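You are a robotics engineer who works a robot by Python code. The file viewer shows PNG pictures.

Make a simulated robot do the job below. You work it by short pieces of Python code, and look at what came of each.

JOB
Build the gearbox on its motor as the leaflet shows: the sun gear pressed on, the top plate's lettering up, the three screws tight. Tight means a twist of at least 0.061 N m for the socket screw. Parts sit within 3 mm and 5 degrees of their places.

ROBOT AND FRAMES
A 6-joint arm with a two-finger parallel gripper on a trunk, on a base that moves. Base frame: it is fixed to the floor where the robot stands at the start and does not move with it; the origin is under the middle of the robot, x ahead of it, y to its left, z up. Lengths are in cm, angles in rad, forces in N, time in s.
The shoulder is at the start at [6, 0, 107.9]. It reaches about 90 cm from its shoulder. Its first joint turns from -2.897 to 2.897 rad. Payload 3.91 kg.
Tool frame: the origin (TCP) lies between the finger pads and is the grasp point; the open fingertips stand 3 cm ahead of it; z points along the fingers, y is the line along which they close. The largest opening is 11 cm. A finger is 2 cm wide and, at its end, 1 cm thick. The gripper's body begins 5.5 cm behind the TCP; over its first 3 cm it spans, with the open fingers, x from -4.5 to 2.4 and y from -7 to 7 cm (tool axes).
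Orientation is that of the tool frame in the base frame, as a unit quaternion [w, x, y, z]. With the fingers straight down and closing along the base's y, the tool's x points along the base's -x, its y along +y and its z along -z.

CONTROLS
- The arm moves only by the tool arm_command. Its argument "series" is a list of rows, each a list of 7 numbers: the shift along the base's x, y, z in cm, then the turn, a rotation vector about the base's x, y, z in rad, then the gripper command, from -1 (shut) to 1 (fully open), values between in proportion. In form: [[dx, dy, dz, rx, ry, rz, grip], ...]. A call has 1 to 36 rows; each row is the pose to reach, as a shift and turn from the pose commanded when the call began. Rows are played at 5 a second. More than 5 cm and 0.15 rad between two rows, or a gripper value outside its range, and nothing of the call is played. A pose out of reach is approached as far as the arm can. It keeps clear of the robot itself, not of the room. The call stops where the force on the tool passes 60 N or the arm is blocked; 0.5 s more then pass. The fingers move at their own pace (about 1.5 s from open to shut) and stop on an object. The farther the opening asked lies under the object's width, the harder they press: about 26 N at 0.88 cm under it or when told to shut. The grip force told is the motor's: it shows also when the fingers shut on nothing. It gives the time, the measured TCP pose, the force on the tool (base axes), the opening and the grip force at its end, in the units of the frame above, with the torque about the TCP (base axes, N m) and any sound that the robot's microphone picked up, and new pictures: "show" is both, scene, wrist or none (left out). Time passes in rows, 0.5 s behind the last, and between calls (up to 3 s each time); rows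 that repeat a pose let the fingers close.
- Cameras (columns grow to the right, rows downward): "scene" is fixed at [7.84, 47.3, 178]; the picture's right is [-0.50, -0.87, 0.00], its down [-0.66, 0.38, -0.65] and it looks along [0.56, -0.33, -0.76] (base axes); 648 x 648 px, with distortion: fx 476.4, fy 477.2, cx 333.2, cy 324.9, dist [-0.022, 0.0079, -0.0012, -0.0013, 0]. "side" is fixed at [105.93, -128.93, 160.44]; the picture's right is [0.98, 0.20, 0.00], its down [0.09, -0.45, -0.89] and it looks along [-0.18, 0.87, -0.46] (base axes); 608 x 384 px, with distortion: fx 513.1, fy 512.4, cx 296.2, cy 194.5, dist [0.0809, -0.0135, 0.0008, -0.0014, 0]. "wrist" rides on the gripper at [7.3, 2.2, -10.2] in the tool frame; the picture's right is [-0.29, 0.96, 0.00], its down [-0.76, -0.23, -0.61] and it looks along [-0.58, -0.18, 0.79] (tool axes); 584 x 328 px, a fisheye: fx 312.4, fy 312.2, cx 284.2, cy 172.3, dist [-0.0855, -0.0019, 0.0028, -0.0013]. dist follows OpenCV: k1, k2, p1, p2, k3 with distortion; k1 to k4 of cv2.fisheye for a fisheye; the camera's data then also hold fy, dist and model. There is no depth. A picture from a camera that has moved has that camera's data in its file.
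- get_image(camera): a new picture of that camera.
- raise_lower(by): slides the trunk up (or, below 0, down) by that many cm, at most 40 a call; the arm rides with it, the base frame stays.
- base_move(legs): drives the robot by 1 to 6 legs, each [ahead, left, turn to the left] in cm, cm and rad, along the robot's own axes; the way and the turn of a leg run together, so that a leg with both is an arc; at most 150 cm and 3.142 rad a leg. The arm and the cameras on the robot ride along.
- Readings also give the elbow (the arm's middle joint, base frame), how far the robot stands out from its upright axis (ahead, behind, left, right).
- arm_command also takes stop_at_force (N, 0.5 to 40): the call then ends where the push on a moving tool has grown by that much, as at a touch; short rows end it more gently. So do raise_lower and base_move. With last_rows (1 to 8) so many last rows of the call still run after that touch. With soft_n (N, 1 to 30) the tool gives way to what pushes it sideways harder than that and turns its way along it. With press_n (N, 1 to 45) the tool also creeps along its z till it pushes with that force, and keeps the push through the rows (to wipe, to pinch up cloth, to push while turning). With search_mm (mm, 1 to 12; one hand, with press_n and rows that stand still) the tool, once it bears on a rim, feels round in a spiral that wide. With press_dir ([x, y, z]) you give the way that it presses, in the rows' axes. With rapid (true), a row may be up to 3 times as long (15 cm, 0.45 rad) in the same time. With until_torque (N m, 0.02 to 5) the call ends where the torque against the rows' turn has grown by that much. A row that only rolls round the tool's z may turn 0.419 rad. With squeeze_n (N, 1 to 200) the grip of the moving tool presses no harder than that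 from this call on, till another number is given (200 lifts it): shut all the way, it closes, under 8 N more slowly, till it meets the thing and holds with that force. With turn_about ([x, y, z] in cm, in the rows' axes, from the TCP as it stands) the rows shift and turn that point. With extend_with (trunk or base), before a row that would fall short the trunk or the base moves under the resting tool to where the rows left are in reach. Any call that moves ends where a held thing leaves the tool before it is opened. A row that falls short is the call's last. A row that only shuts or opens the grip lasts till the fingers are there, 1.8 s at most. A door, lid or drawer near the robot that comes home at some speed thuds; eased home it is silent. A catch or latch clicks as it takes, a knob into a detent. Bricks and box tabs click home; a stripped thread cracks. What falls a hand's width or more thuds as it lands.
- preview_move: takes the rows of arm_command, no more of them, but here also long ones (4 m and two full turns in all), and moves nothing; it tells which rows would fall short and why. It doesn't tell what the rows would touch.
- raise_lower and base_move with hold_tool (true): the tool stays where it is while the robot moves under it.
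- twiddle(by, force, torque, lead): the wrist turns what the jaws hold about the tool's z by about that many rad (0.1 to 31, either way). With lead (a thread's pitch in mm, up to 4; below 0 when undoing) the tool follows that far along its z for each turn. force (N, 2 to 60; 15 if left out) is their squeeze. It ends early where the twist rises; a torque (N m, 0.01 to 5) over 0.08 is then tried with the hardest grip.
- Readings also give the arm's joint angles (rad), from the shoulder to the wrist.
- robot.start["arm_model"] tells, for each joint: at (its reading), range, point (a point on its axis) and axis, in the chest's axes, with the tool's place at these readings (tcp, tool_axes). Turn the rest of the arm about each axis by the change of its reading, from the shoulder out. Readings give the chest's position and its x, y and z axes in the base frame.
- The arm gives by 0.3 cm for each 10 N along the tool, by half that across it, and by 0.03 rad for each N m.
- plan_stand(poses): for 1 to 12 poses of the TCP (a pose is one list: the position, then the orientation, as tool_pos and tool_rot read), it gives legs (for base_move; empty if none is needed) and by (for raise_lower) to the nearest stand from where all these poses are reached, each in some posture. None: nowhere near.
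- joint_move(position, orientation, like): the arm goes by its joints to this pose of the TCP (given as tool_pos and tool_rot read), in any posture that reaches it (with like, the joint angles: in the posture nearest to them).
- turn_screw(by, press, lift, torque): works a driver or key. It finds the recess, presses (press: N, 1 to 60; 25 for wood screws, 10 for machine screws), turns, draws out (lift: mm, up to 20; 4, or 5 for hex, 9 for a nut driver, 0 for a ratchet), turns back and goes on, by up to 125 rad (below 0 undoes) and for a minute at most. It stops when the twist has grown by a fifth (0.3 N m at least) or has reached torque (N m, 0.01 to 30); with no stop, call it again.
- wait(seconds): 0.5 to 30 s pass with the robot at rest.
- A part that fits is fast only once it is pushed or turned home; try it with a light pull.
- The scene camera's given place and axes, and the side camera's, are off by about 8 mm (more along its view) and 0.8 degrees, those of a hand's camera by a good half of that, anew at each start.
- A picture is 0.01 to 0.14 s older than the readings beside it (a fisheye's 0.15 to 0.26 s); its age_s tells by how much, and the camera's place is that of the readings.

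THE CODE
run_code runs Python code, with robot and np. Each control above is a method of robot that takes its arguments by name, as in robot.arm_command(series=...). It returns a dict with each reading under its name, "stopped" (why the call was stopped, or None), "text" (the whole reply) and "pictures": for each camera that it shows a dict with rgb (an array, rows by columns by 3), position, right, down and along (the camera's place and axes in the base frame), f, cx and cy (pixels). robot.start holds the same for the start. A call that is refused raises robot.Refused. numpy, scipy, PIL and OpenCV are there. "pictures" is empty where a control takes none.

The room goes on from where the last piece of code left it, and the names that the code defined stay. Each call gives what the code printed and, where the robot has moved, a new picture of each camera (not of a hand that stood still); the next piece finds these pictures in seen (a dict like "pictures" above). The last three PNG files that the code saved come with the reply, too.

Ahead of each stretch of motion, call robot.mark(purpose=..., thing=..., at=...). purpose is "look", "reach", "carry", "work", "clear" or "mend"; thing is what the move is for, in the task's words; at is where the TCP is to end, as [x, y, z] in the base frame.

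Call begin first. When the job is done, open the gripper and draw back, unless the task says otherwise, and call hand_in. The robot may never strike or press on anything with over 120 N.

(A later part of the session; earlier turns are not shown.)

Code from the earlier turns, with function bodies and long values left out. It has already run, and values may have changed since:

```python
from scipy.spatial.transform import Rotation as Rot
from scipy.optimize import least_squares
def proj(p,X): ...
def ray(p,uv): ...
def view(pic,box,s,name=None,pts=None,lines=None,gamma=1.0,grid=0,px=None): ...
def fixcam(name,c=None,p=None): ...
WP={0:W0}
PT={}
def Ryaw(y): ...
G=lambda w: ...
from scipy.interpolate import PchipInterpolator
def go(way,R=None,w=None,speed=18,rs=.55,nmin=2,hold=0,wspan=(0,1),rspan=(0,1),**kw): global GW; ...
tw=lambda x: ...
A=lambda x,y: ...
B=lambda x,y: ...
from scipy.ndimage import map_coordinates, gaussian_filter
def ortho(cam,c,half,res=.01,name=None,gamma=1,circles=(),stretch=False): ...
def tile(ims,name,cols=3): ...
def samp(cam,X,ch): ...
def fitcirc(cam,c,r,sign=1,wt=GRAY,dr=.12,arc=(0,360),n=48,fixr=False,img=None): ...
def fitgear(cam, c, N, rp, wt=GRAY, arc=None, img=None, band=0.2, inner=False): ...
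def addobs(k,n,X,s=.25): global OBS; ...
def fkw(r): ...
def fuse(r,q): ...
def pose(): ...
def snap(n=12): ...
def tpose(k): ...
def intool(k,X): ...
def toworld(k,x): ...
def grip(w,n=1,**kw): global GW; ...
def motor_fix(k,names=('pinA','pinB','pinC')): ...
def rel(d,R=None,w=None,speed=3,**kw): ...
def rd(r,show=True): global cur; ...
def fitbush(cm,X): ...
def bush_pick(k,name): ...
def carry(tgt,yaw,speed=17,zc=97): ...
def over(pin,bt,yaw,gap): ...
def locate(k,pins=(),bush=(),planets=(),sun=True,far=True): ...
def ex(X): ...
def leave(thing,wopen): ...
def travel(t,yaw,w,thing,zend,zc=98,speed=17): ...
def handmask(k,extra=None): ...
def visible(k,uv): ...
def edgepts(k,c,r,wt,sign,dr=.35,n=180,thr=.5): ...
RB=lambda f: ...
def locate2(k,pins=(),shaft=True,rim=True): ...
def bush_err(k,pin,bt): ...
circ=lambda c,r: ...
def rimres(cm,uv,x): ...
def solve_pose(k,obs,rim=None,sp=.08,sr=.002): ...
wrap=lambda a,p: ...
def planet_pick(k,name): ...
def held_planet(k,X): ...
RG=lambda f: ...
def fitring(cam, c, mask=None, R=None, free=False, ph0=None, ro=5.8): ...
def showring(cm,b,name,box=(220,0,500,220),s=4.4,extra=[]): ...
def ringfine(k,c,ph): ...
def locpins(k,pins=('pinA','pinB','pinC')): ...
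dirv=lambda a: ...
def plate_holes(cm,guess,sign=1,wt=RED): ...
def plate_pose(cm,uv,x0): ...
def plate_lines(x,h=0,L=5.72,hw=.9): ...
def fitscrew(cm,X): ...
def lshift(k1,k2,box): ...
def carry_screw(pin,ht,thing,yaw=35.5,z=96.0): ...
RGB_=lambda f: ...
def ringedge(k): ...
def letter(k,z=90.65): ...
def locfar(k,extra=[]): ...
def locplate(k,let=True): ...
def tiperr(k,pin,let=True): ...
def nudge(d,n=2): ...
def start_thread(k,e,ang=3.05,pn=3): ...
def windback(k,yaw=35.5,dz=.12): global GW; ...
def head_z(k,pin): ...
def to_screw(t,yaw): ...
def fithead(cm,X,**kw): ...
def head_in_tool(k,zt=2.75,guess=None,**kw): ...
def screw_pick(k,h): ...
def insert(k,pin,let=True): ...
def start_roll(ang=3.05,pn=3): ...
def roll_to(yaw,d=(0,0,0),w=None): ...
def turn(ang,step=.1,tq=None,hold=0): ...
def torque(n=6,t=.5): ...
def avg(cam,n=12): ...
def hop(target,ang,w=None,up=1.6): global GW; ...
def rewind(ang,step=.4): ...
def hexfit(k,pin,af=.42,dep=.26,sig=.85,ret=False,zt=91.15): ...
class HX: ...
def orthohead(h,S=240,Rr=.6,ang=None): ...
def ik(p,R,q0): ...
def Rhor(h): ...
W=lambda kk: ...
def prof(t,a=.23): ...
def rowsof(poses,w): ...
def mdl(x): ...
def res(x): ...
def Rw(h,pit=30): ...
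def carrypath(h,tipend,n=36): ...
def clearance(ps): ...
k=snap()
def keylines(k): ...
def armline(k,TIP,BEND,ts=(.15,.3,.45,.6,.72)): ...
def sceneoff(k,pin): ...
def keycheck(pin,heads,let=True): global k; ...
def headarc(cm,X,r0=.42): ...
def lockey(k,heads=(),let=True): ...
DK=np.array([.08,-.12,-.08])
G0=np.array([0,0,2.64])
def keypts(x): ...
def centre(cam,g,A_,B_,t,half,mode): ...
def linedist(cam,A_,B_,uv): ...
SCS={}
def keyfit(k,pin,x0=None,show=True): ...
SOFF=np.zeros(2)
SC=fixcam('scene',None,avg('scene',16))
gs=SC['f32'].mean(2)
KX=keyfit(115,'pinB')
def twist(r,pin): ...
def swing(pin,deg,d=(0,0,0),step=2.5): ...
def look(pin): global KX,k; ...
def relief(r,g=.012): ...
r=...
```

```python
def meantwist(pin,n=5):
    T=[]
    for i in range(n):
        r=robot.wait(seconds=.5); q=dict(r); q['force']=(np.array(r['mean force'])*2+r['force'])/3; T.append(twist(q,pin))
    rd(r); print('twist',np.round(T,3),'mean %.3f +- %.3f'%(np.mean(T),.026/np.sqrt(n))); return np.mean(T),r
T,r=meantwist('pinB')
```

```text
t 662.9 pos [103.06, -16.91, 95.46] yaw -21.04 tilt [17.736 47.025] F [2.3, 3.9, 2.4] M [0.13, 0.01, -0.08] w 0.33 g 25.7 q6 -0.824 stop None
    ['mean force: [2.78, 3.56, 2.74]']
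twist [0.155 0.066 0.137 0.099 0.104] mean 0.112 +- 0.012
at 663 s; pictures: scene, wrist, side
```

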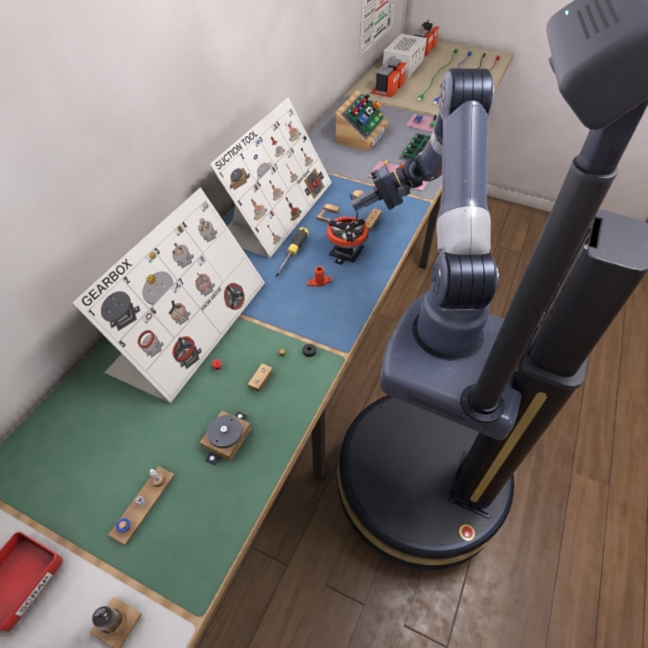

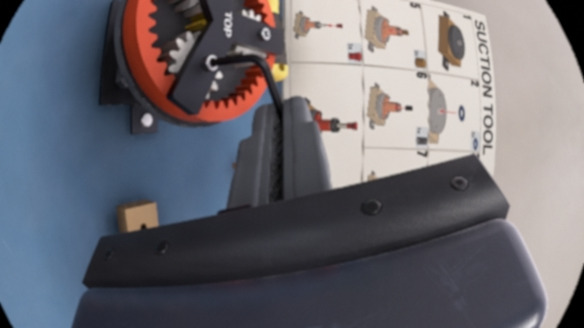

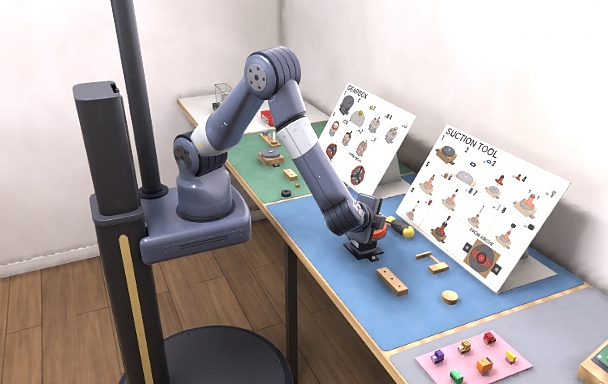

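```python
def keyhop(pin0,pin1,h,r,above=.4,back=8):
    p,R=pose(); dk=WP[k]['d'][:3]; c=np.r_[PT[pin0][:2],91.0]-dk; d=relief(r,.015)*[1,1,0]; ps=[]
    for i,(a,z) in enumerate(((.4,.02),(.8,.08),(1,.25),(1,.55),(1.1,.9))):
        Q=Rot.from_euler('z',back*a,degrees=True); ps.append((c+Q.apply(p-c)+d*min(a,1)+[0,0,z],Q*R))
    if pin1 is None: return ps
    T=keypts(KX0)[2]; p1,R1=ps[-1]; t0=p1+R1.apply(T); R2=Rw(h)*Rot.from_rotvec(KX0[2:]).inv(); t1=np.r_[PT[pin1][:2],91.15+above]-DK; rv=(R2*R1.inv()).as_rotvec()
    Pp=np.array([t0,t0+(t1-t0)*.15+[0,0,.5],t0+(t1-t0)*.85+[0,0,.6],t1]); s=np.r_[0,np.cumsum(np.linalg.norm(np.diff(Pp,axis=0),axis=1))]; f=PchipInterpolator(s,Pp); n=int(max(10,np.linalg.norm(rv)/.07))
    for i in range(1,n+1):
        Ri=Rot.from_rotvec(rv*prof(i/n,.3))*R1; ps.append((f(prof(i/n,.3)*s[-1])-Ri.apply(T),Ri))
    return ps
KX0=np.array([.01,-.03,0,np.radians(3.1),0]); DK=np.array([.06,-.1,-.12])
ps=keyhop('pinB','pinC',103,r); print(clearance(ps))
robot.mark(purpose='carry',thing='hex key to the third screw',at=[float(x) for x in ps[-1][0]])
r=rd(robot.arm_command(series=rowsof(ps,0)))
k=snap(); lockey(k,['pinC'],False); KX=keyfit(k,'pinC',KX0); print(toworld(k,keypts(KX0)[2])-np.r_[PT['pinC'][:2],91.15])
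```

```text
[-0.3 -0.2 -0.   0.3  0.6  0.7  1.   1.1  1.1  1.1  1.1  1.1  0.9  0.5  0.4]
t 666.2 pos [101.21, -10.83, 96.33] yaw 10.40 tilt [-8.202 48.811] F [1.1, 0.2, -0.1] M [-0.01, -0.05, -0.01] w 0.33 g 25.5 q6 -0.892 stop None
snap 118 tcp [101.159 -10.826  96.278] yaw 10.39 tilt [-8.222 48.796]
lockey [ 0.103 -0.099 -0.104 -0.001 -0.001 -0.   ] [0. 0.] 31 r (np.float64(0.4164704913471225), np.float64(0.0133492909832075))
key in hand: dx,dz [-0.021 -0.003] roll,phi,tilt deg [-0.295  4.557  0.607] n 22 rms 1.11
 tip-head [-0.012 -0.084  0.397] lean deg [1.296 0.433] long arm heading 14.0
[ 0.022 -0.054  0.329]
at 666 s; pictures: scene, wrist, side, a.png
```

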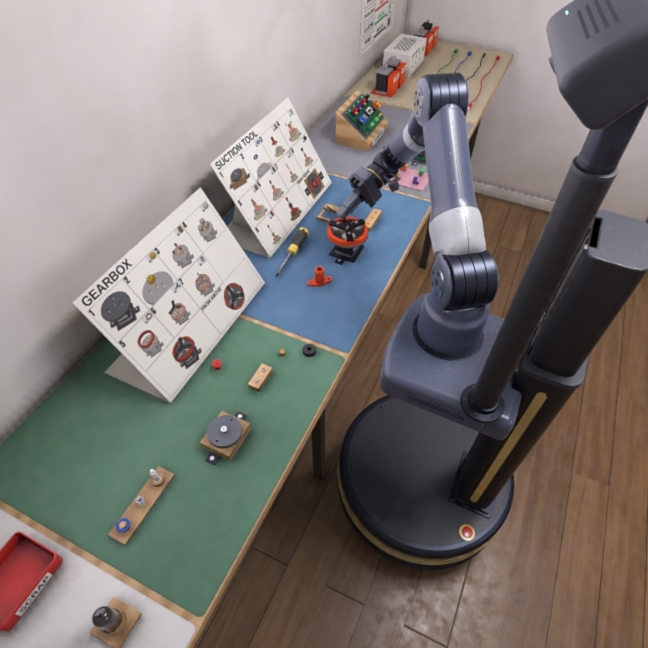

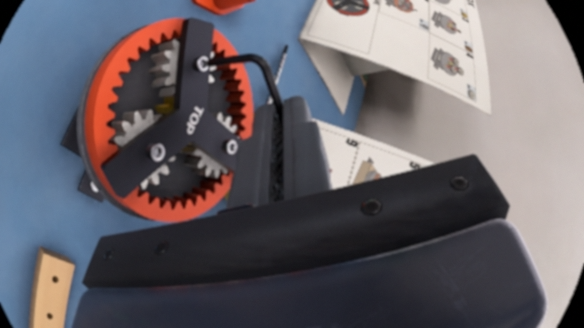

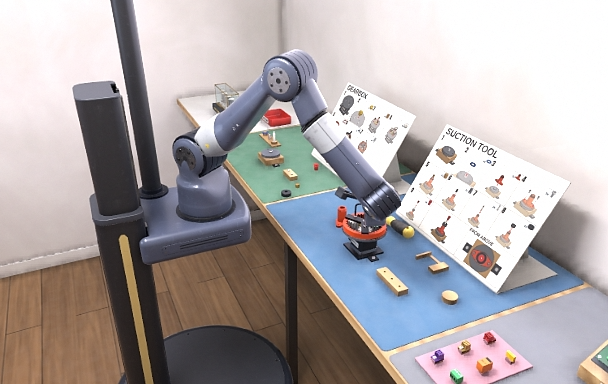

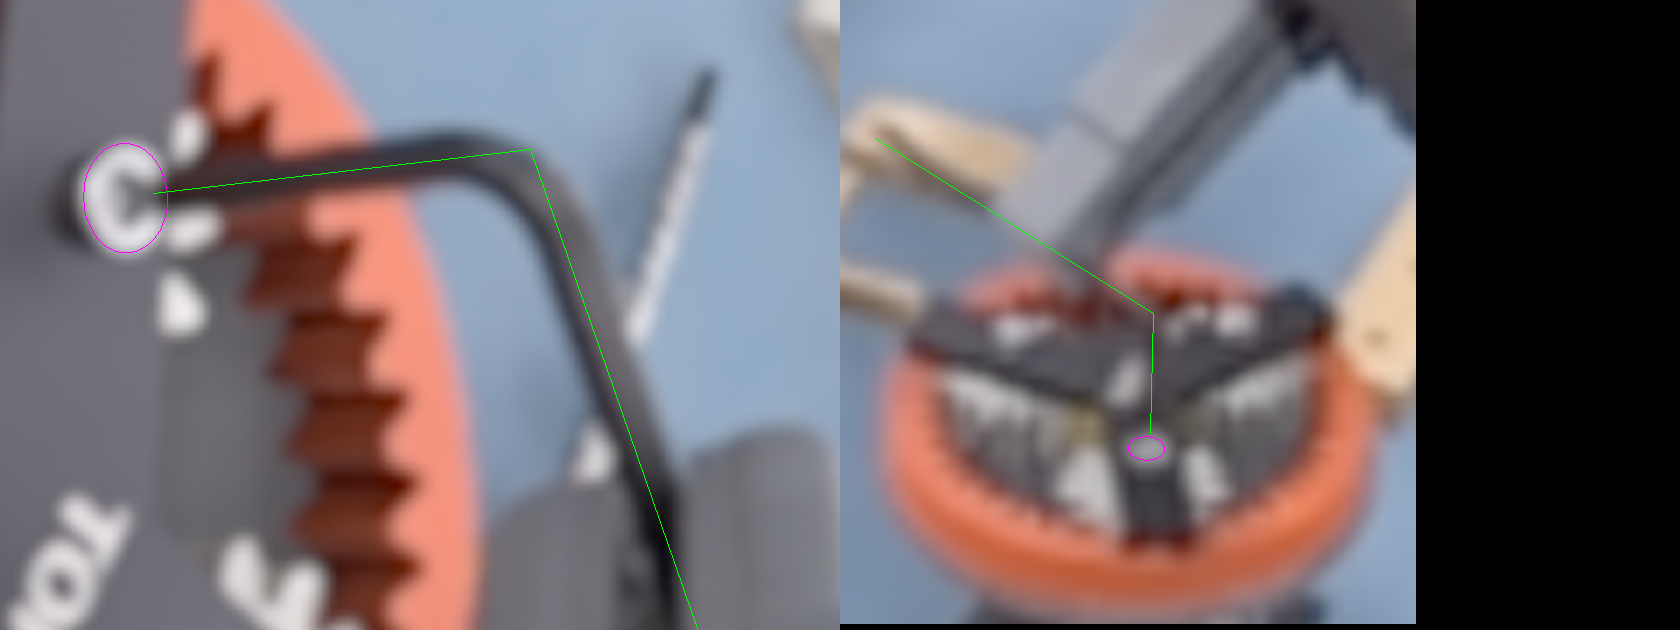

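```python
def keyfitw(k,pin,x0,sig=(.08,.04,.012,.2,.004),show=True):
    cm=W(k); gw=cm['f32']@np.array([.2,.5,.3]); x=np.array(x0); p,R=tpose(k); Wd=lambda x:p+R.apply(keypts(x))
    for it in range(3):
        L,Bn,T=Wd(x); ob=[]
        for t in np.linspace(.2,.74,14):
            c,w,s_=centre(cm,gw,T,Bn,t,7,0)
            if 5.5<w<8.8: ob.append((1,c,.4))
        for t in np.linspace(.11,.27,9):
            c,w,s_=centre(cm,gw,Bn,L,t,8,0)
            if 7.5<w<11.5: ob.append((0,c,.5))
        def res(x):
            L,Bn,T=Wd(x); return np.r_[[linedist(cm,Bn,T if a else L,uv)[0]/sg for a,uv,sg in ob],(x-[0,-.03,0,0,0])/sig]
        s=least_squares(res,x,loss='soft_l1'); x=s.x
    L,Bn,T=Wd(x); hd=np.r_[PT[pin][:2],91.15]; up=(Bn-T)/np.linalg.norm(Bn-T)
    print('key: dx,dz',x[:2],'roll,phi,tilt',np.degrees(x[2:]),'n',len(ob),'rms %.2f'%np.sqrt(np.mean(s.fun**2)),'| tip-head',T-hd,'lean',np.degrees(up[:2]),'heading %.1f'%np.degrees(np.arctan2(*(L-Bn)[1::-1])))
    if show: tile([view(cm,(185,35,295,115),7,gamma=.6),view(cm,(185,35,295,115),7,gamma=.6,lines=[np.array([L,Bn,T]),circ(hd,.42)])],'a.png',2)
    return x,T-hd
keyfitw(114,'pinB',np.zeros(5)); KX,e=keyfitw(118,'pinC',KX)
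def lower(e):
    d=-e[:2]*.8; zs=np.linspace(0,-(e[2]+.42),10)[1:]
    return rd(robot.arm_command(series=[[float(d[0]),float(d[1]),float(z),0,0,0,-1] for z in zs],stop_at_force=2))
p,R=pose(); robot.mark(purpose='work',thing='third screw, with the hex key',at=[float(p[0]),float(p[1]),float(p[2]-.75)])
r=lower(e)
k=snap(); lockey(k,['pinC'],False); KX,e=keyfitw(k,'pinC',KX)
```

```text
key: dx,dz [-0.005 -0.014] roll,phi,tilt [-0.132 -0.797  0.319] n 17 rms 0.85 | tip-head [-0.031  0.067  0.312] lean [-0.372  0.2  ] heading 6.0
key: dx,dz [-0.021 -0.006] roll,phi,tilt [-0.113  3.484  0.377] n 18 rms 0.49 | tip-head [ 0.02  -0.037  0.351] lean [0.541 0.441] heading 13.2
t 668.0 pos [101.15, -10.83, 95.99] yaw 10.36 tilt [-8.245 48.81 ] F [0.3, -0.1, 1.7] M [0.04, 0.09, 0.02] w 0.33 g 26.0 q6 -0.895 stop stopped in row 6: the force on the tool changed by as much as was asked; the commanded pose now lies on the row's line, as far along as the tool got
snap 119 tcp [101.148 -10.908  95.966] yaw 10.33 tilt [-8.234 48.823]
lockey [ 0.016 -0.116 -0.169 -0.002 -0.001 -0.   ] [ 0.1 -0.1] 30 r (np.float64(0.42326159922754003), np.float64(0.012328368918938709))
key: dx,dz [-0.011 -0.002] roll,phi,tilt [-0.109  4.028  0.291] n 14 rms 0.61 | tip-head [-0.102 -0.165 -0.006] lean [0.881 0.512] heading 13.7
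at 668 s; pictures: scene, wrist, side, a.png
```

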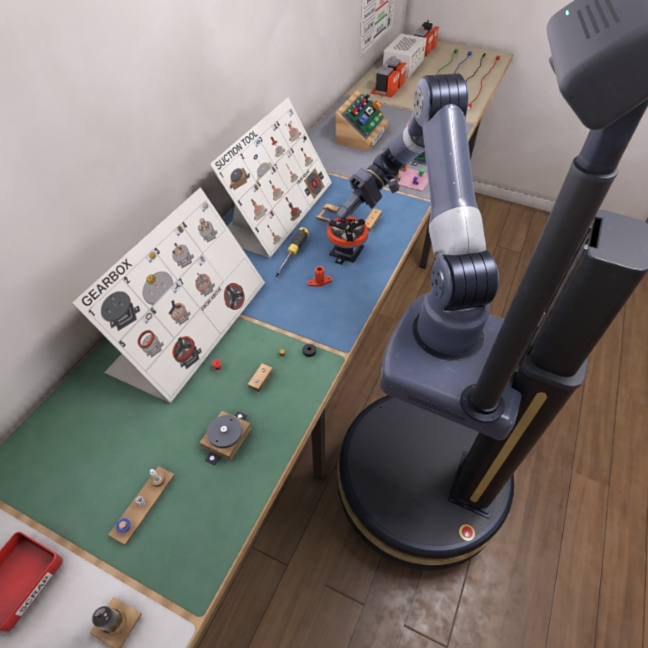

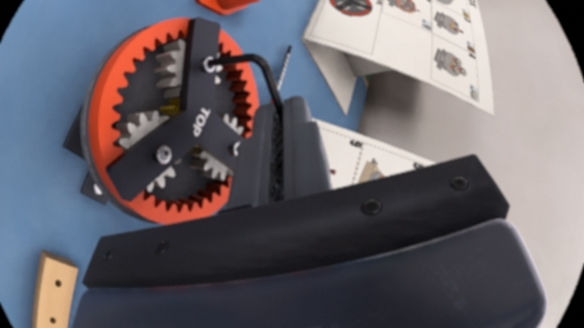

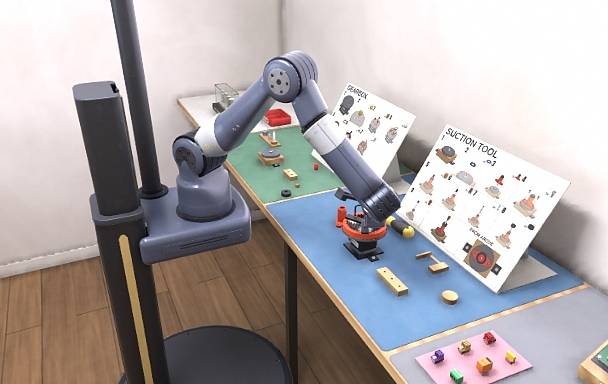

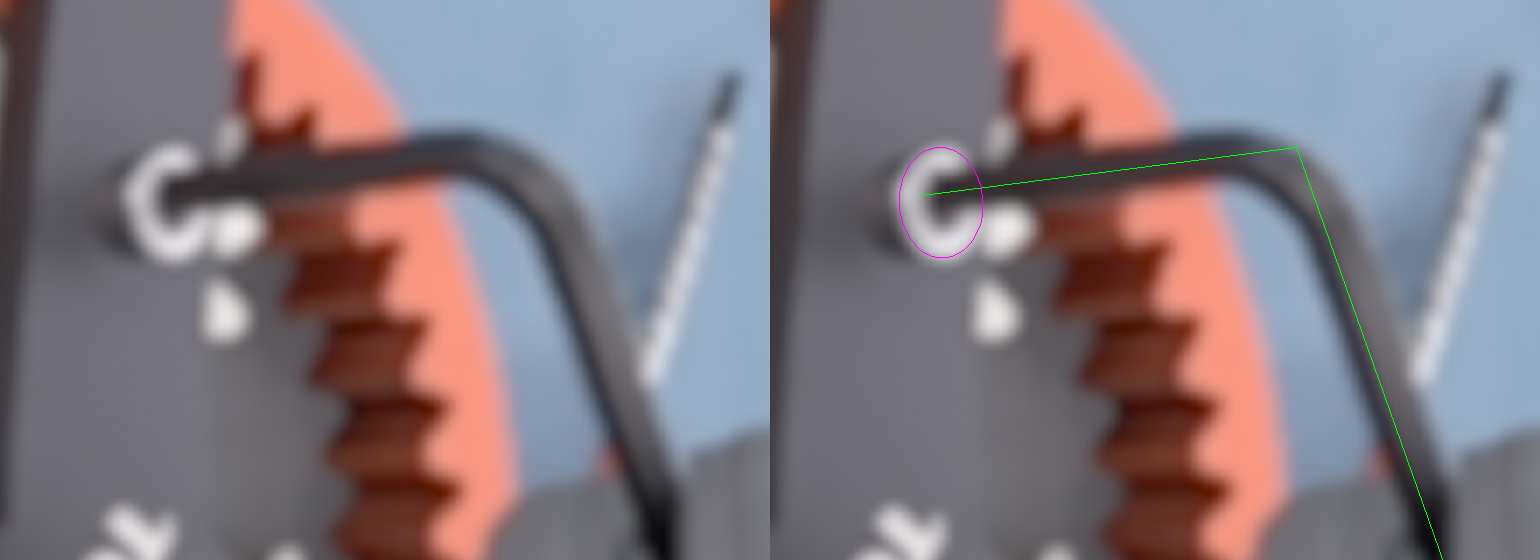

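```python
def pswing(pin,deg,d=(0,0,0),step=2.5,press=2.5,lead=2):
    p,R=pose(); c=np.r_[PT[pin][:2],91.0]-WP[k]['d'][:3]; n=int(max(2,np.ceil(abs(deg)/step))); ps=[(p+np.array(d),R)]*lead
    for i in range(1,n+1):
        Q=Rot.from_euler('z',-deg*i/n,degrees=True); ps.append((c+Q.apply(p+np.array(d)-c),Q*R))
    r=rd(robot.arm_command(series=rowsof(ps,0),press_n=press,press_dir=[0,0,-1])); print('  twist about the screw %.3f'%twist(r,pin)); return r
def lookw(pin):
    global k,KX
    k=snap(); lockey(k,[pin],False); KX,e=keyfitw(k,pin,KX); return e
r=pswing('pinC',18,(.08,.03,0)); e=lookw('pinC')
```

```text
t 670.4 pos [100.64, -12.05, 95.91] yaw -7.57 tilt [ 7.12  48.949] F [1.2, 0.1, 1.5] M [0.02, -0.01, -0.05] w 0.33 g 26.3 q6 -0.888 stop None
  twist about the screw -0.016
snap 120 tcp [100.612 -12.017  95.868] yaw -7.65 tilt [ 7.189 48.968]
lockey [-0.034 -0.132 -0.123 -0.001  0.     0.001] [-0.1  0.1] 32 r (np.float64(0.4238013324147947), np.float64(0.013748142558346367))
key: dx,dz [ 0.004 -0.015] roll,phi,tilt [-0.111  0.148  0.206] n 19 rms 1.11 | tip-head [ 0.039  0.056 -0.173] lean [-0.921  0.35 ] heading -7.6
at 670 s; pictures: scene, wrist, side, a.png
```

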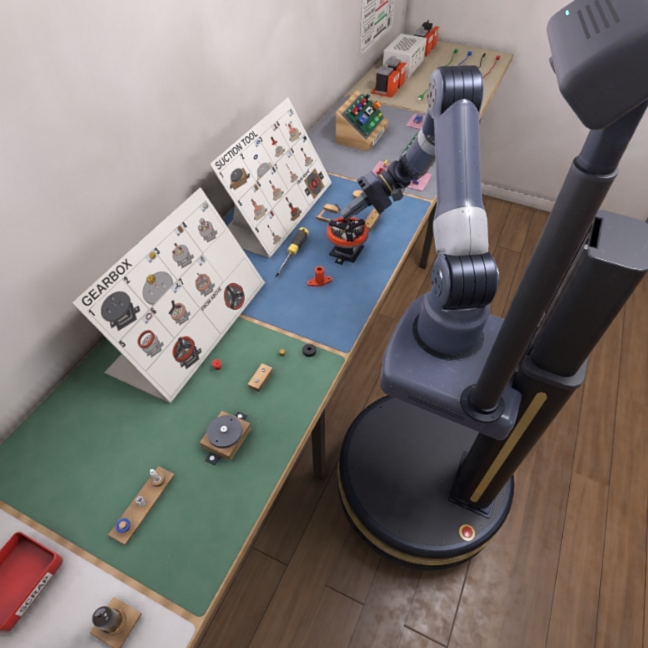

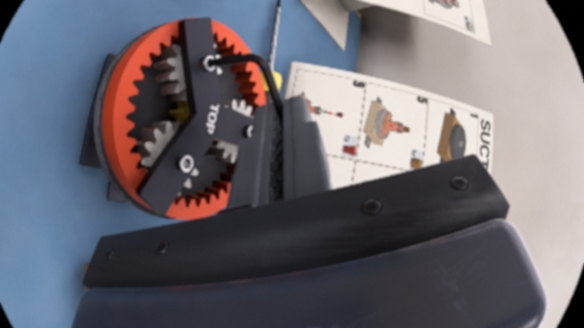

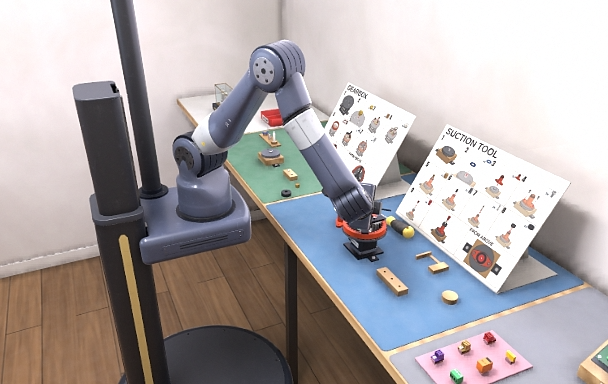

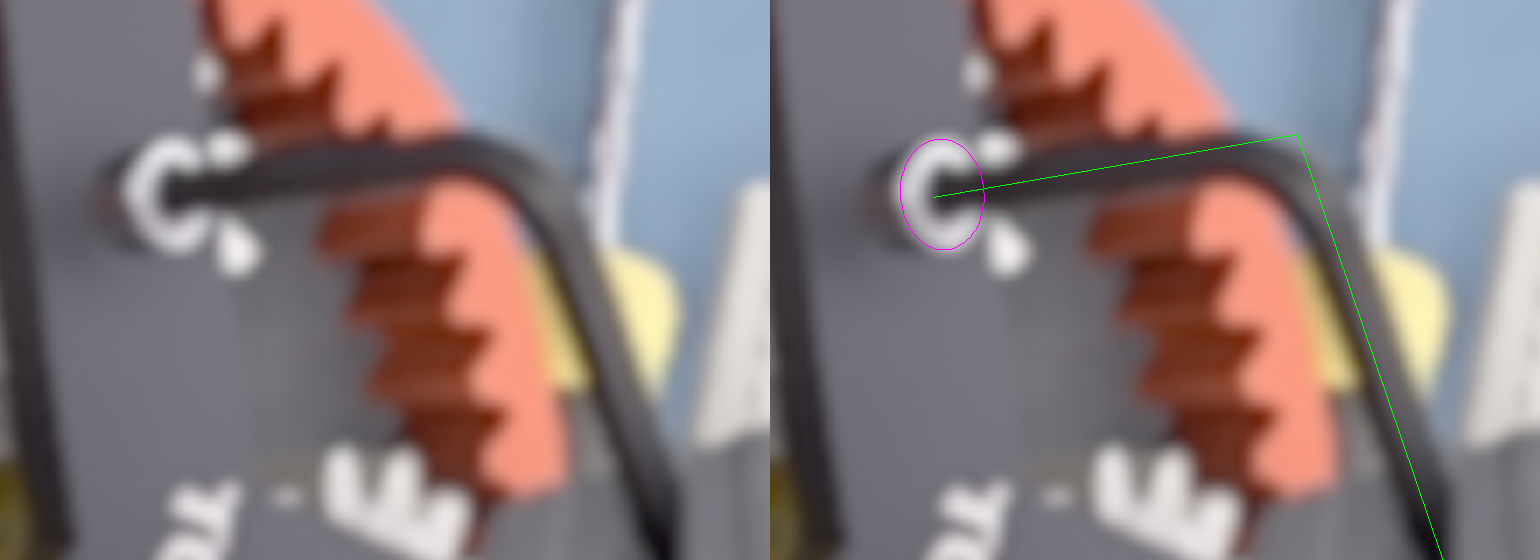

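```python
r=pswing('pinC',20,(0.01,0,0),step=2,press=3,lead=0); e=lookw('pinC')
```

```text
t 672.8 pos [99.52, -13.02, 95.72] yaw -27.59 tilt [23.768 43.624] F [3.5, 1.2, 3.5] M [0.04, -0.06, 0.03] w 0.33 g 26.2 q6 -0.967 stop None
  twist about the screw 0.180
snap 121 tcp [ 99.508 -12.988  95.668] yaw -27.60 tilt [23.749 43.597]
lockey [-0.055 -0.107 -0.155 -0.002  0.001  0.   ] [-0. -0.] 30 r (np.float64(0.4181502366784343), np.float64(0.012481499893936467))
key: dx,dz [ 0.006 -0.027] roll,phi,tilt [-0.024  3.717  0.017] n 17 rms 0.34 | tip-head [-0.108 -0.104 -0.318] lean [0.193 0.045] heading -24.4
at 673 s; pictures: scene, wrist, side, a.png
```

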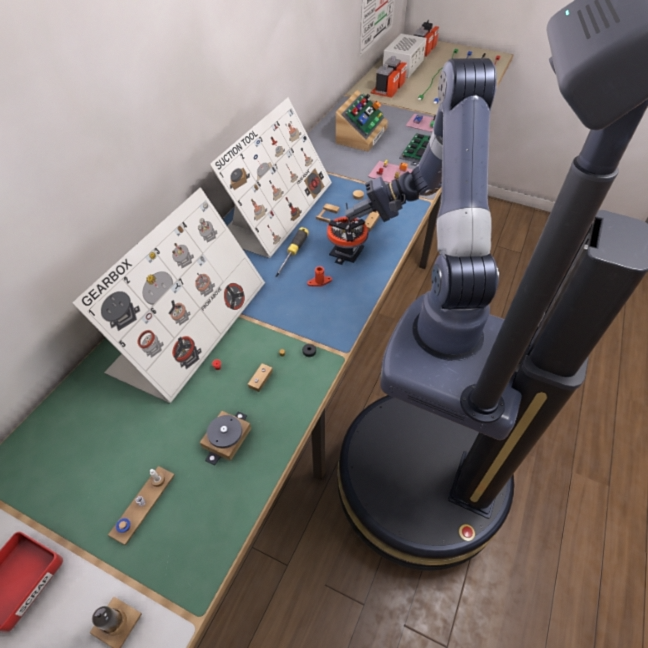

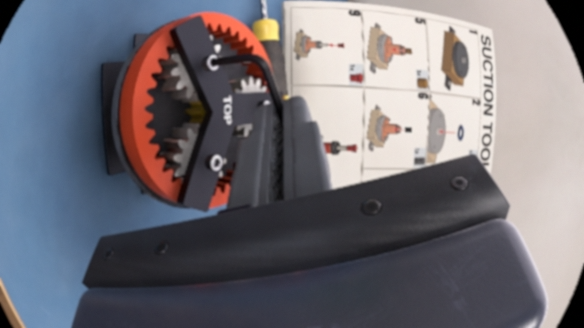

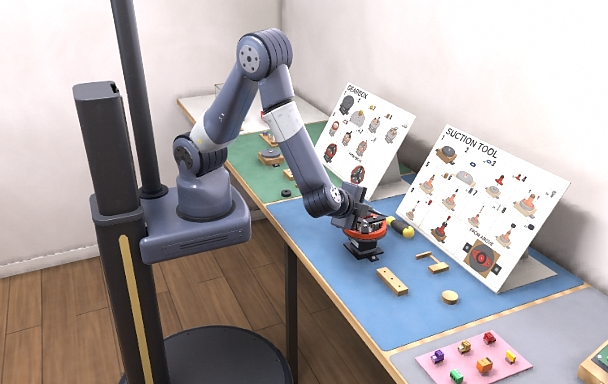

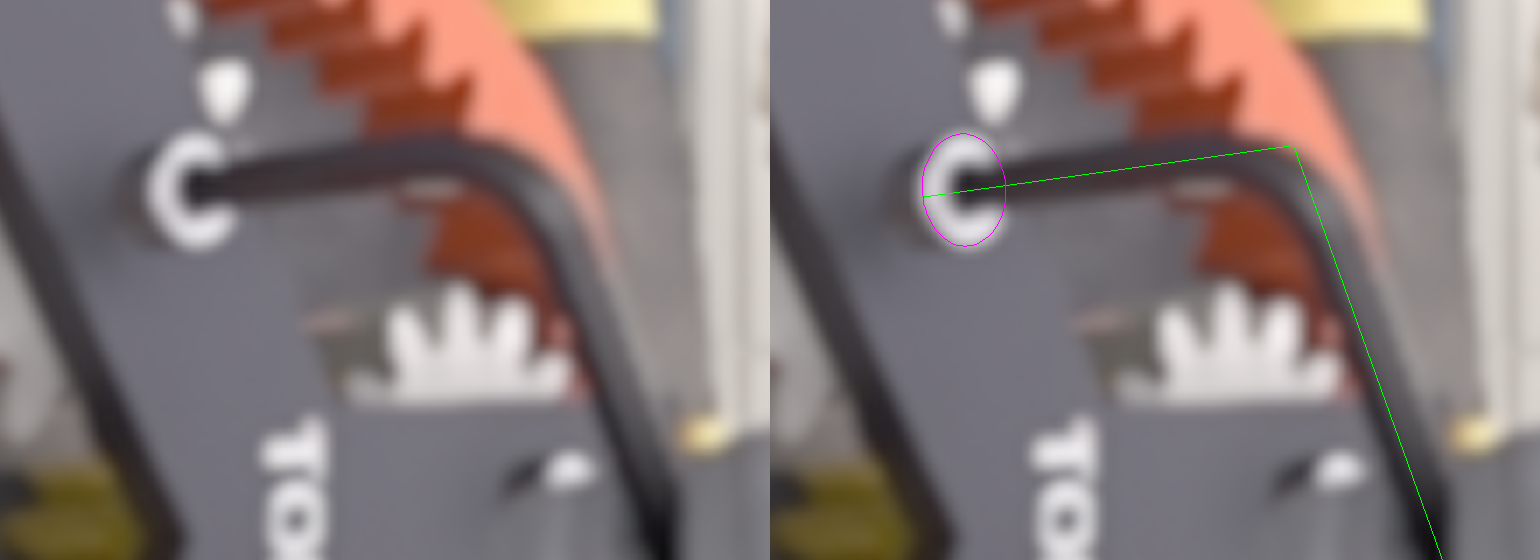

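```python
T,r=meantwist('pinC',4)
```

```text
t 674.8 pos [99.53, -13.01, 95.71] yaw -27.72 tilt [23.744 43.521] F [2.6, 1.3, 3.7] M [0.08, -0.08, -0.05] w 0.33 g 25.6 q6 -0.967 stop None
    ['mean force: [2.97, 1.2, 3.91]']
twist [0.065 0.086 0.051 0.077] mean 0.070 +- 0.013
at 675 s; pictures: scene, wrist, side
```

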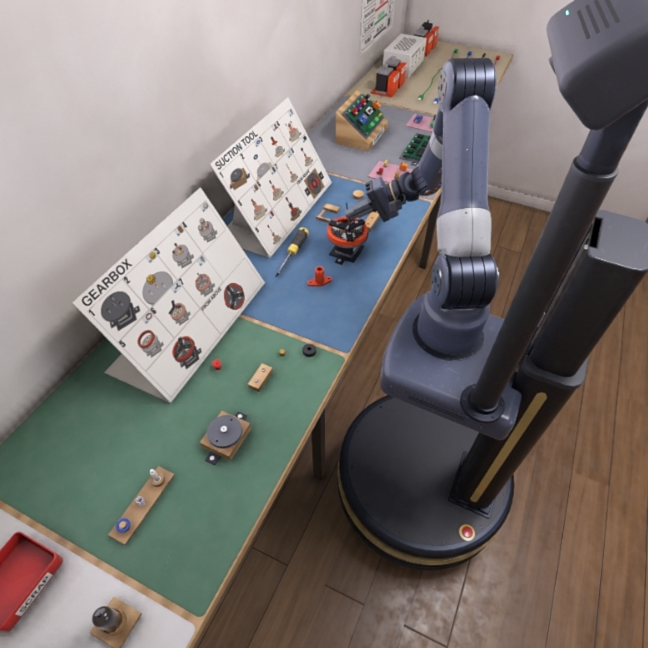

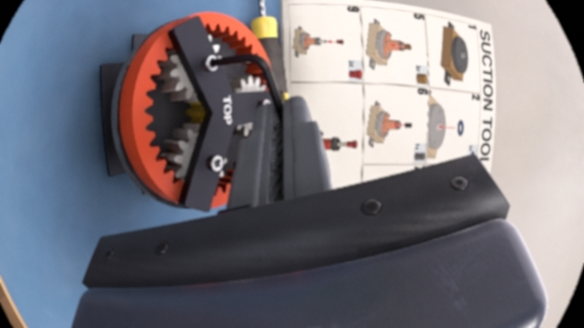

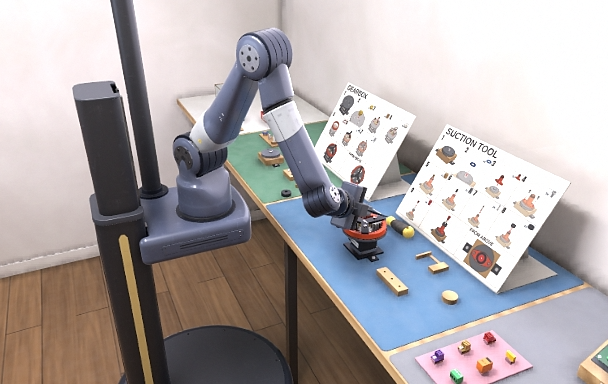

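```python
r=swing('pinC',8,relief(r,.008)*[1,1,0]); T,r=meantwist('pinC',4); e=lookw('pinC')
```

```text
t 675.8 pos [98.97, -13.11, 95.63] yaw -35.10 tilt [29.22  40.062] F [5.0, 2.4, 5.9] M [0.13, -0.19, 0.01] w 0.33 g 26.0 q6 -1.014 stop None
  twist about the screw 0.230
t 677.9 pos [98.96, -13.12, 95.62] yaw -35.29 tilt [29.374 39.993] F [4.6, 1.2, 5.8] M [0.12, -0.19, -0.02] w 0.33 g 25.8 q6 -1.014 stop None
    ['mean force: [5.21, 1.51, 6.4]']
twist [0.217 0.178 0.14  0.184] mean 0.180 +- 0.013
snap 122 tcp [ 99.04  -13.157  95.639] yaw -35.32 tilt [29.399 39.97 ]
lockey [-0.018 -0.091 -0.153 -0.003  0.001 -0.001] [ 0.1 -0.1] 31 r (np.float64(0.4232188824038272), np.float64(0.011568493508585409))
key: dx,dz [-0.026 -0.029] roll,phi,tilt [-0.014  2.414  0.046] n 20 rms 0.56 | tip-head [ 0.05   0.024 -0.392] lean [-0.335  0.487] heading -33.3
at 678 s; pictures: scene, wrist, side, a.png
```

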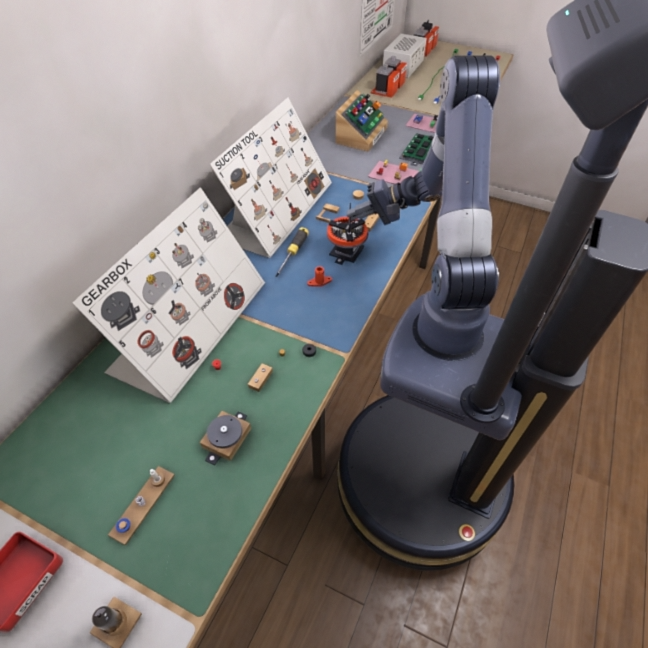

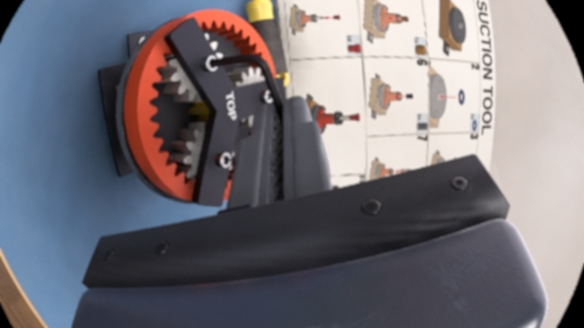

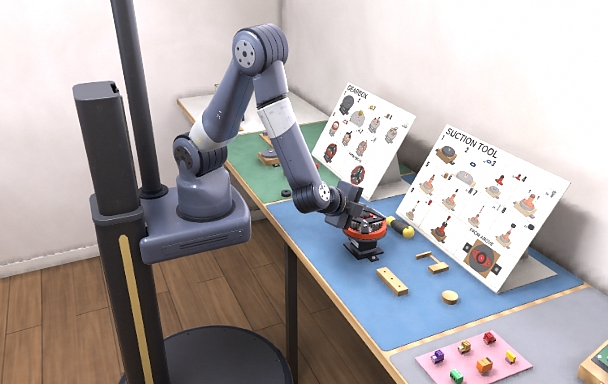

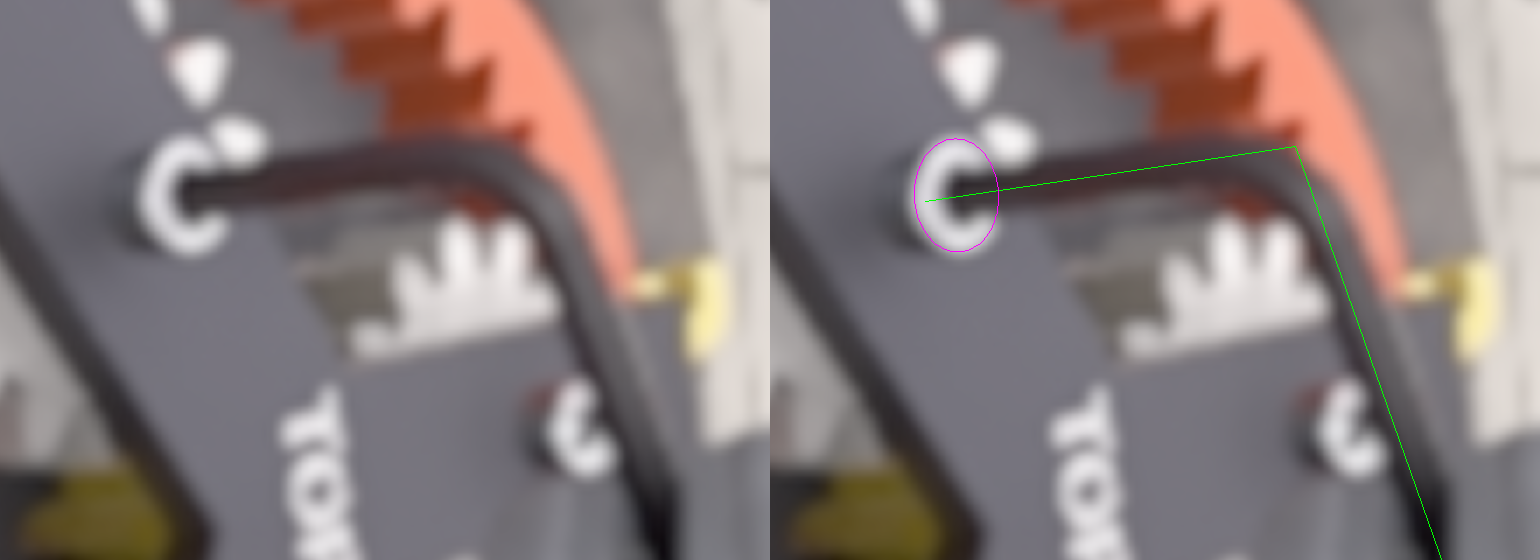

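```python
KX0=np.array([0,-.03,np.radians(1),np.radians(3.1),0]); DK=np.array([.02,-.11,-.12])
ps=keyhop('pinC','pinA',108,r,back=9); print(clearance(ps))
robot.mark(purpose='carry',thing='hex key to the first screw',at=[float(x) for x in ps[-1][0]])
r=rd(robot.arm_command(series=rowsof(ps,0)))
k=snap(); lockey(k,['pinA'],False); KX,e=keyfitw(k,'pinA',KX0); KX1=keyfit(k,'pinA',KX0); print(toworld(k,keypts(KX0)[2])-np.r_[PT['pinA'][:2],91.15])
```

```text
[-0.3 -0.2 -0.1  0.2  0.6  0.7  0.9  1.1  1.1  1.1  1.1  1.1  0.9  0.5  0.4]
t 681.3 pos [106.36, -10.06, 96.16] yaw 15.15 tilt [-12.416  48.584] F [-0.4, -0.1, -0.2] M [0.0, -0.01, -0.02] w 0.33 g 25.5 q6 -0.801 stop None
snap 123 tcp [106.398 -10.17   96.173] yaw 15.15 tilt [-12.397  48.518]
lockey [ 0.079 -0.136 -0.118 -0.002 -0.002  0.001] [ 0. -0.] 39 r (np.float64(0.42625311807704125), np.float64(0.007685988793133275))
key: dx,dz [-0.015  0.002] roll,phi,tilt [-0.126  4.686  0.591] n 21 rms 0.72 | tip-head [-0.097 -0.23   0.316] lean [ 1.494 -0.412] heading 19.0
key in hand: dx,dz [-0.069  0.121] roll,phi,tilt deg [-2.509  3.835  0.204] n 24 rms 0.75
 tip-head [-0.08   0.063  0.212] lean deg [ 1.46  -2.924] long arm heading 18.5
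[-0.035 -0.235  0.25 ]
at 681 s; pictures: scene, wrist, side, a.png
```

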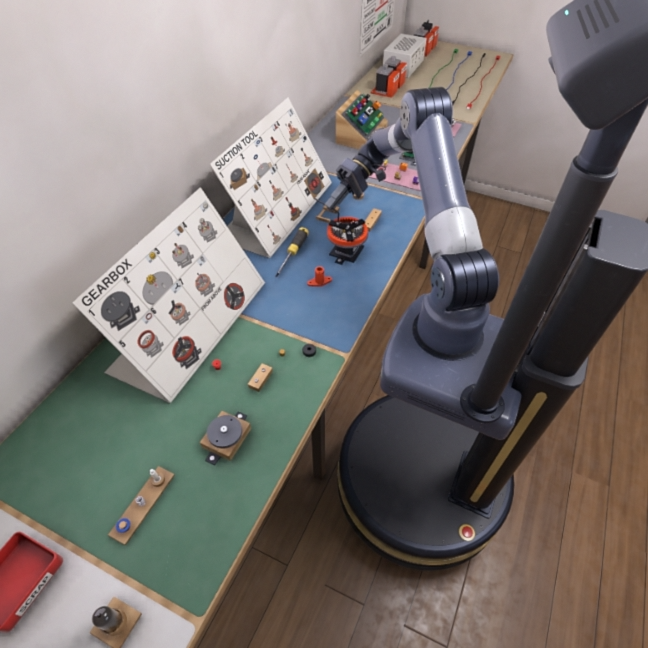

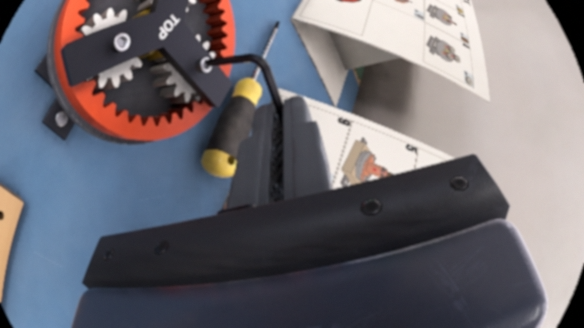

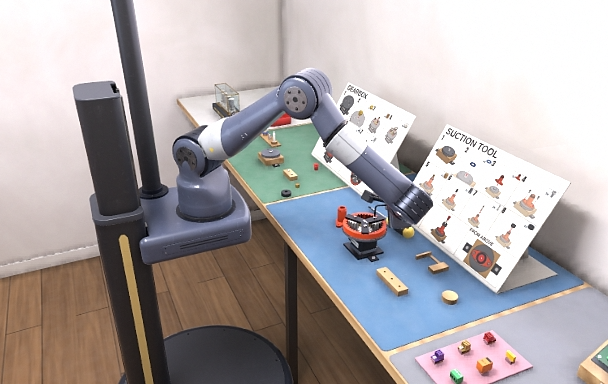

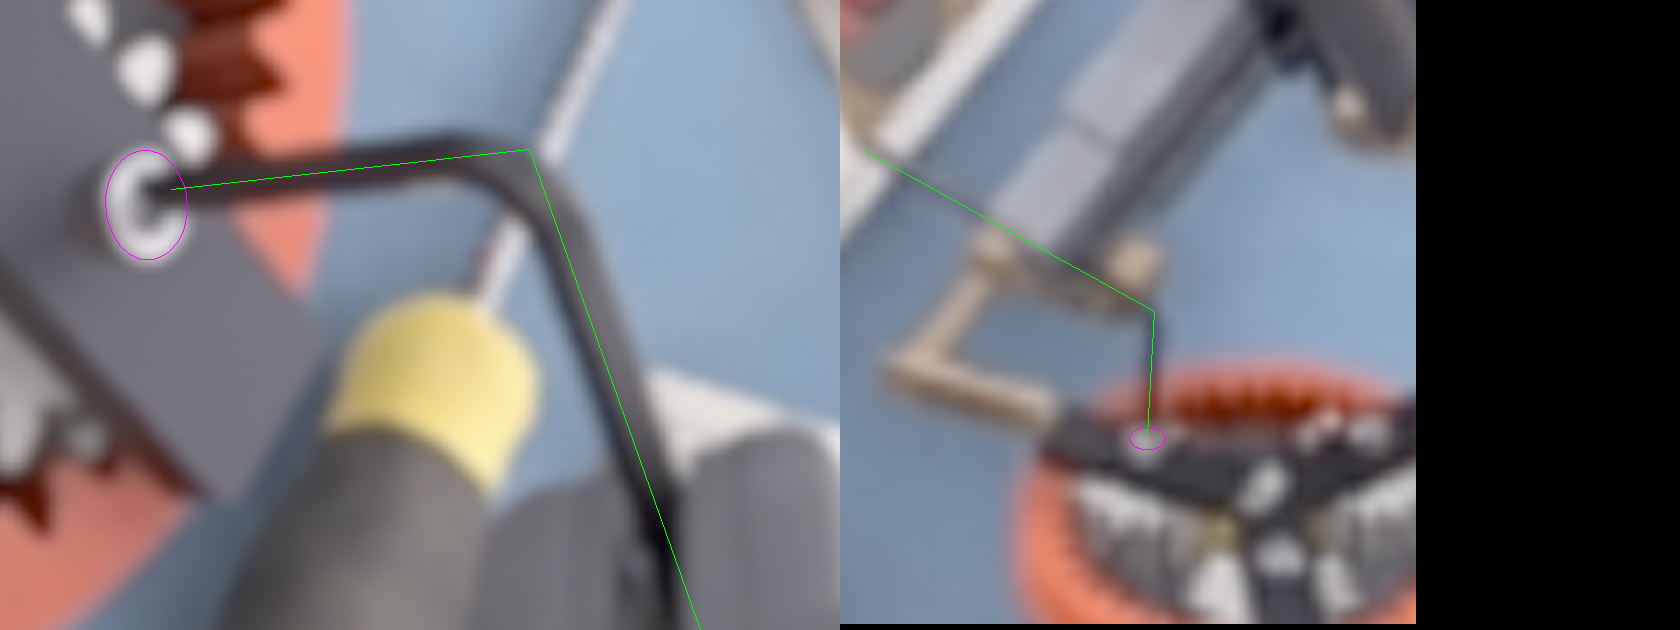

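```python
p,R=pose(); robot.mark(purpose='work',thing='first screw, with the hex key',at=[float(p[0]),float(p[1]),float(p[2]-.6)])
r=lower(np.array([-.125,-.06,.28]))
k=snap(); lockey(k,['pinA'],False); KX1=keyfit(k,'pinA',KX1); KX,e=keyfitw(k,'pinA',KX)
```

```text
t 683.1 pos [106.54, -9.98, 95.89] yaw 15.09 tilt [-12.32   48.603] F [0.5, 0.6, 0.4] M [0.01, 0.01, 0.02] w 0.33 g 25.7 q6 -0.803 stop stopped in row 7: the force on the tool changed by as much as was asked; the commanded pose now lies on the row's line, as far along as the tool got
snap 124 tcp [106.495 -10.009  95.891] yaw 15.10 tilt [-12.326  48.529]
lockey [ 0.04  -0.107 -0.086 -0.002 -0.001  0.001] [ 0.  -0.1] 38 r (np.float64(0.4232054958355506), np.float64(0.010149930343574616))
key in hand: dx,dz [-0.051  0.065] roll,phi,tilt deg [-0.492  3.463  0.339] n 23 rms 0.61
 tip-head [ 0.008  0.118 -0.02 ] lean deg [ 0.757 -1.044] long arm heading 18.0
key: dx,dz [-0.036 -0.004] roll,phi,tilt [-0.101  2.395  0.329] n 18 rms 0.46 | tip-head [ 0.027  0.1   -0.02 ] lean [ 0.128 -0.836] heading 17.1
at 683 s; pictures: scene, wrist, side, a.png
```

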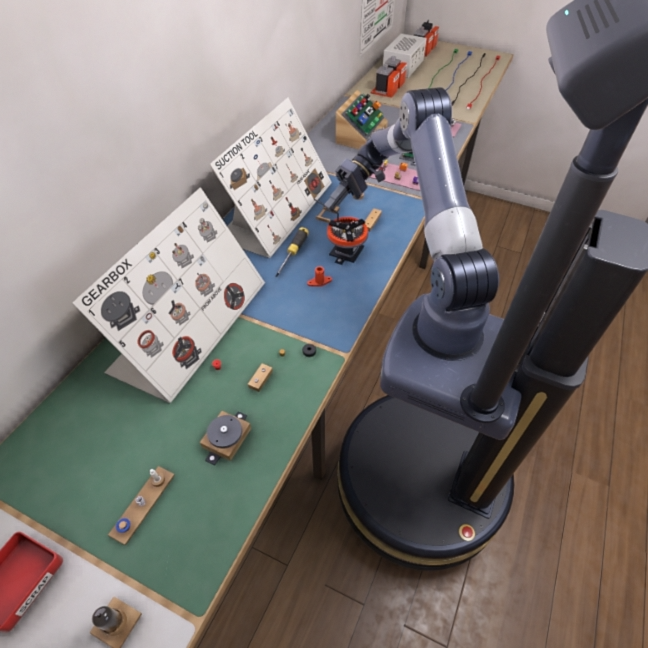

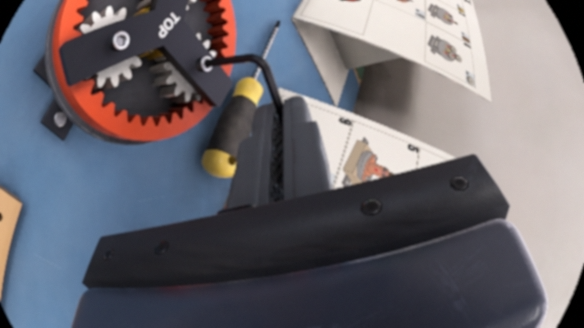

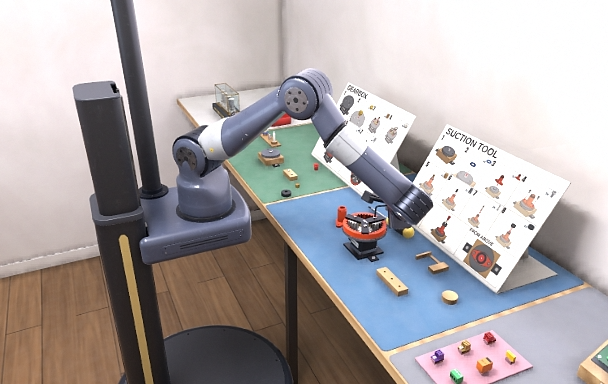

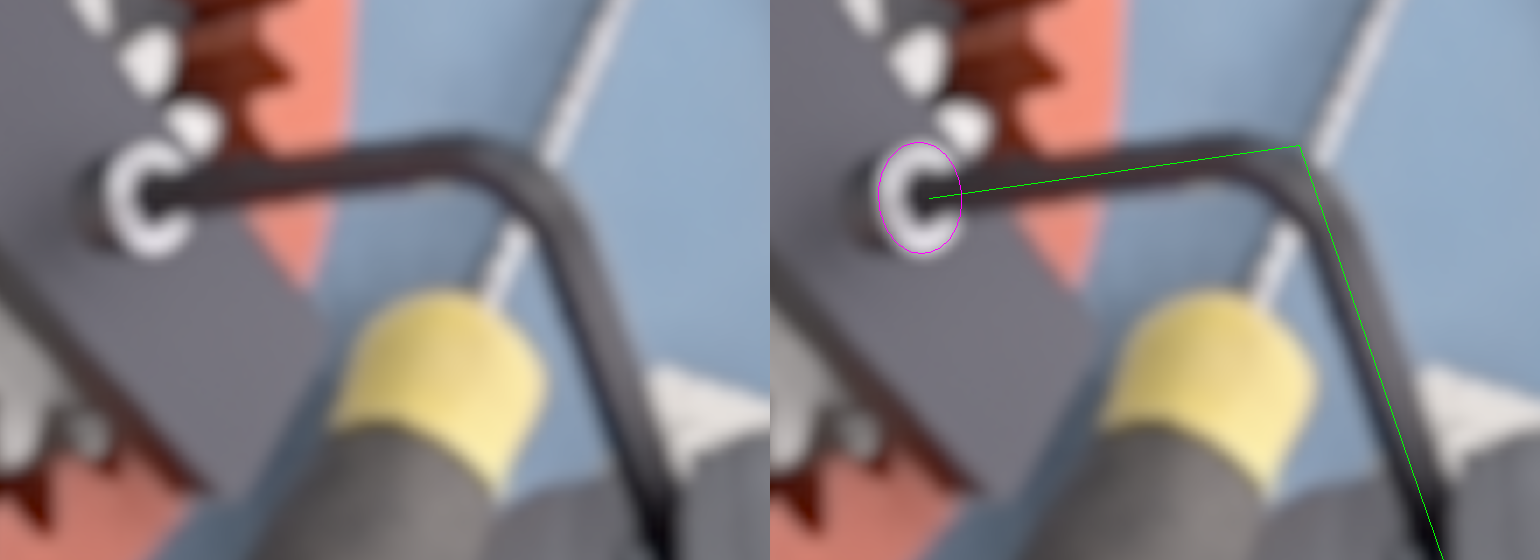

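```python
r=pswing('pinA',18,(.02,-.08,0),step=2,press=3); e=lookw('pinA'); KX1=keyfit(k,'pinA',KX1,show=False)
```

```text
t 685.8 pos [105.91, -11.21, 95.67] yaw -2.86 tilt [ 3.103 50.15 ] F [1.4, 4.1, 4.6] M [0.16, 0.05, 0.08] w 0.33 g 26.3 q6 -0.792 stop None
  twist about the screw 0.251
snap 125 tcp [105.968 -11.226  95.664] yaw -2.93 tilt [ 3.175 50.168]
lockey [ 0.023 -0.138 -0.092 -0.003 -0.001  0.002] [ 0.1 -0.1] 44 r (np.float64(0.42726024347787595), np.float64(0.014621205438968062))
key: dx,dz [-0.047 -0.001] roll,phi,tilt [-0.094  4.626  0.526] n 22 rms 0.60 | tip-head [-0.024 -0.05  -0.144] lean [ 1.372 -1.207] heading 1.0
key in hand: dx,dz [-0.076  0.104] roll,phi,tilt deg [-1.002  5.105  0.291] n 25 rms 0.49
 tip-head [ 0.009  0.058 -0.193] lean deg [ 1.398 -2.102] long arm heading 1.5
at 686 s; pictures: scene, wrist, side, a.png
```

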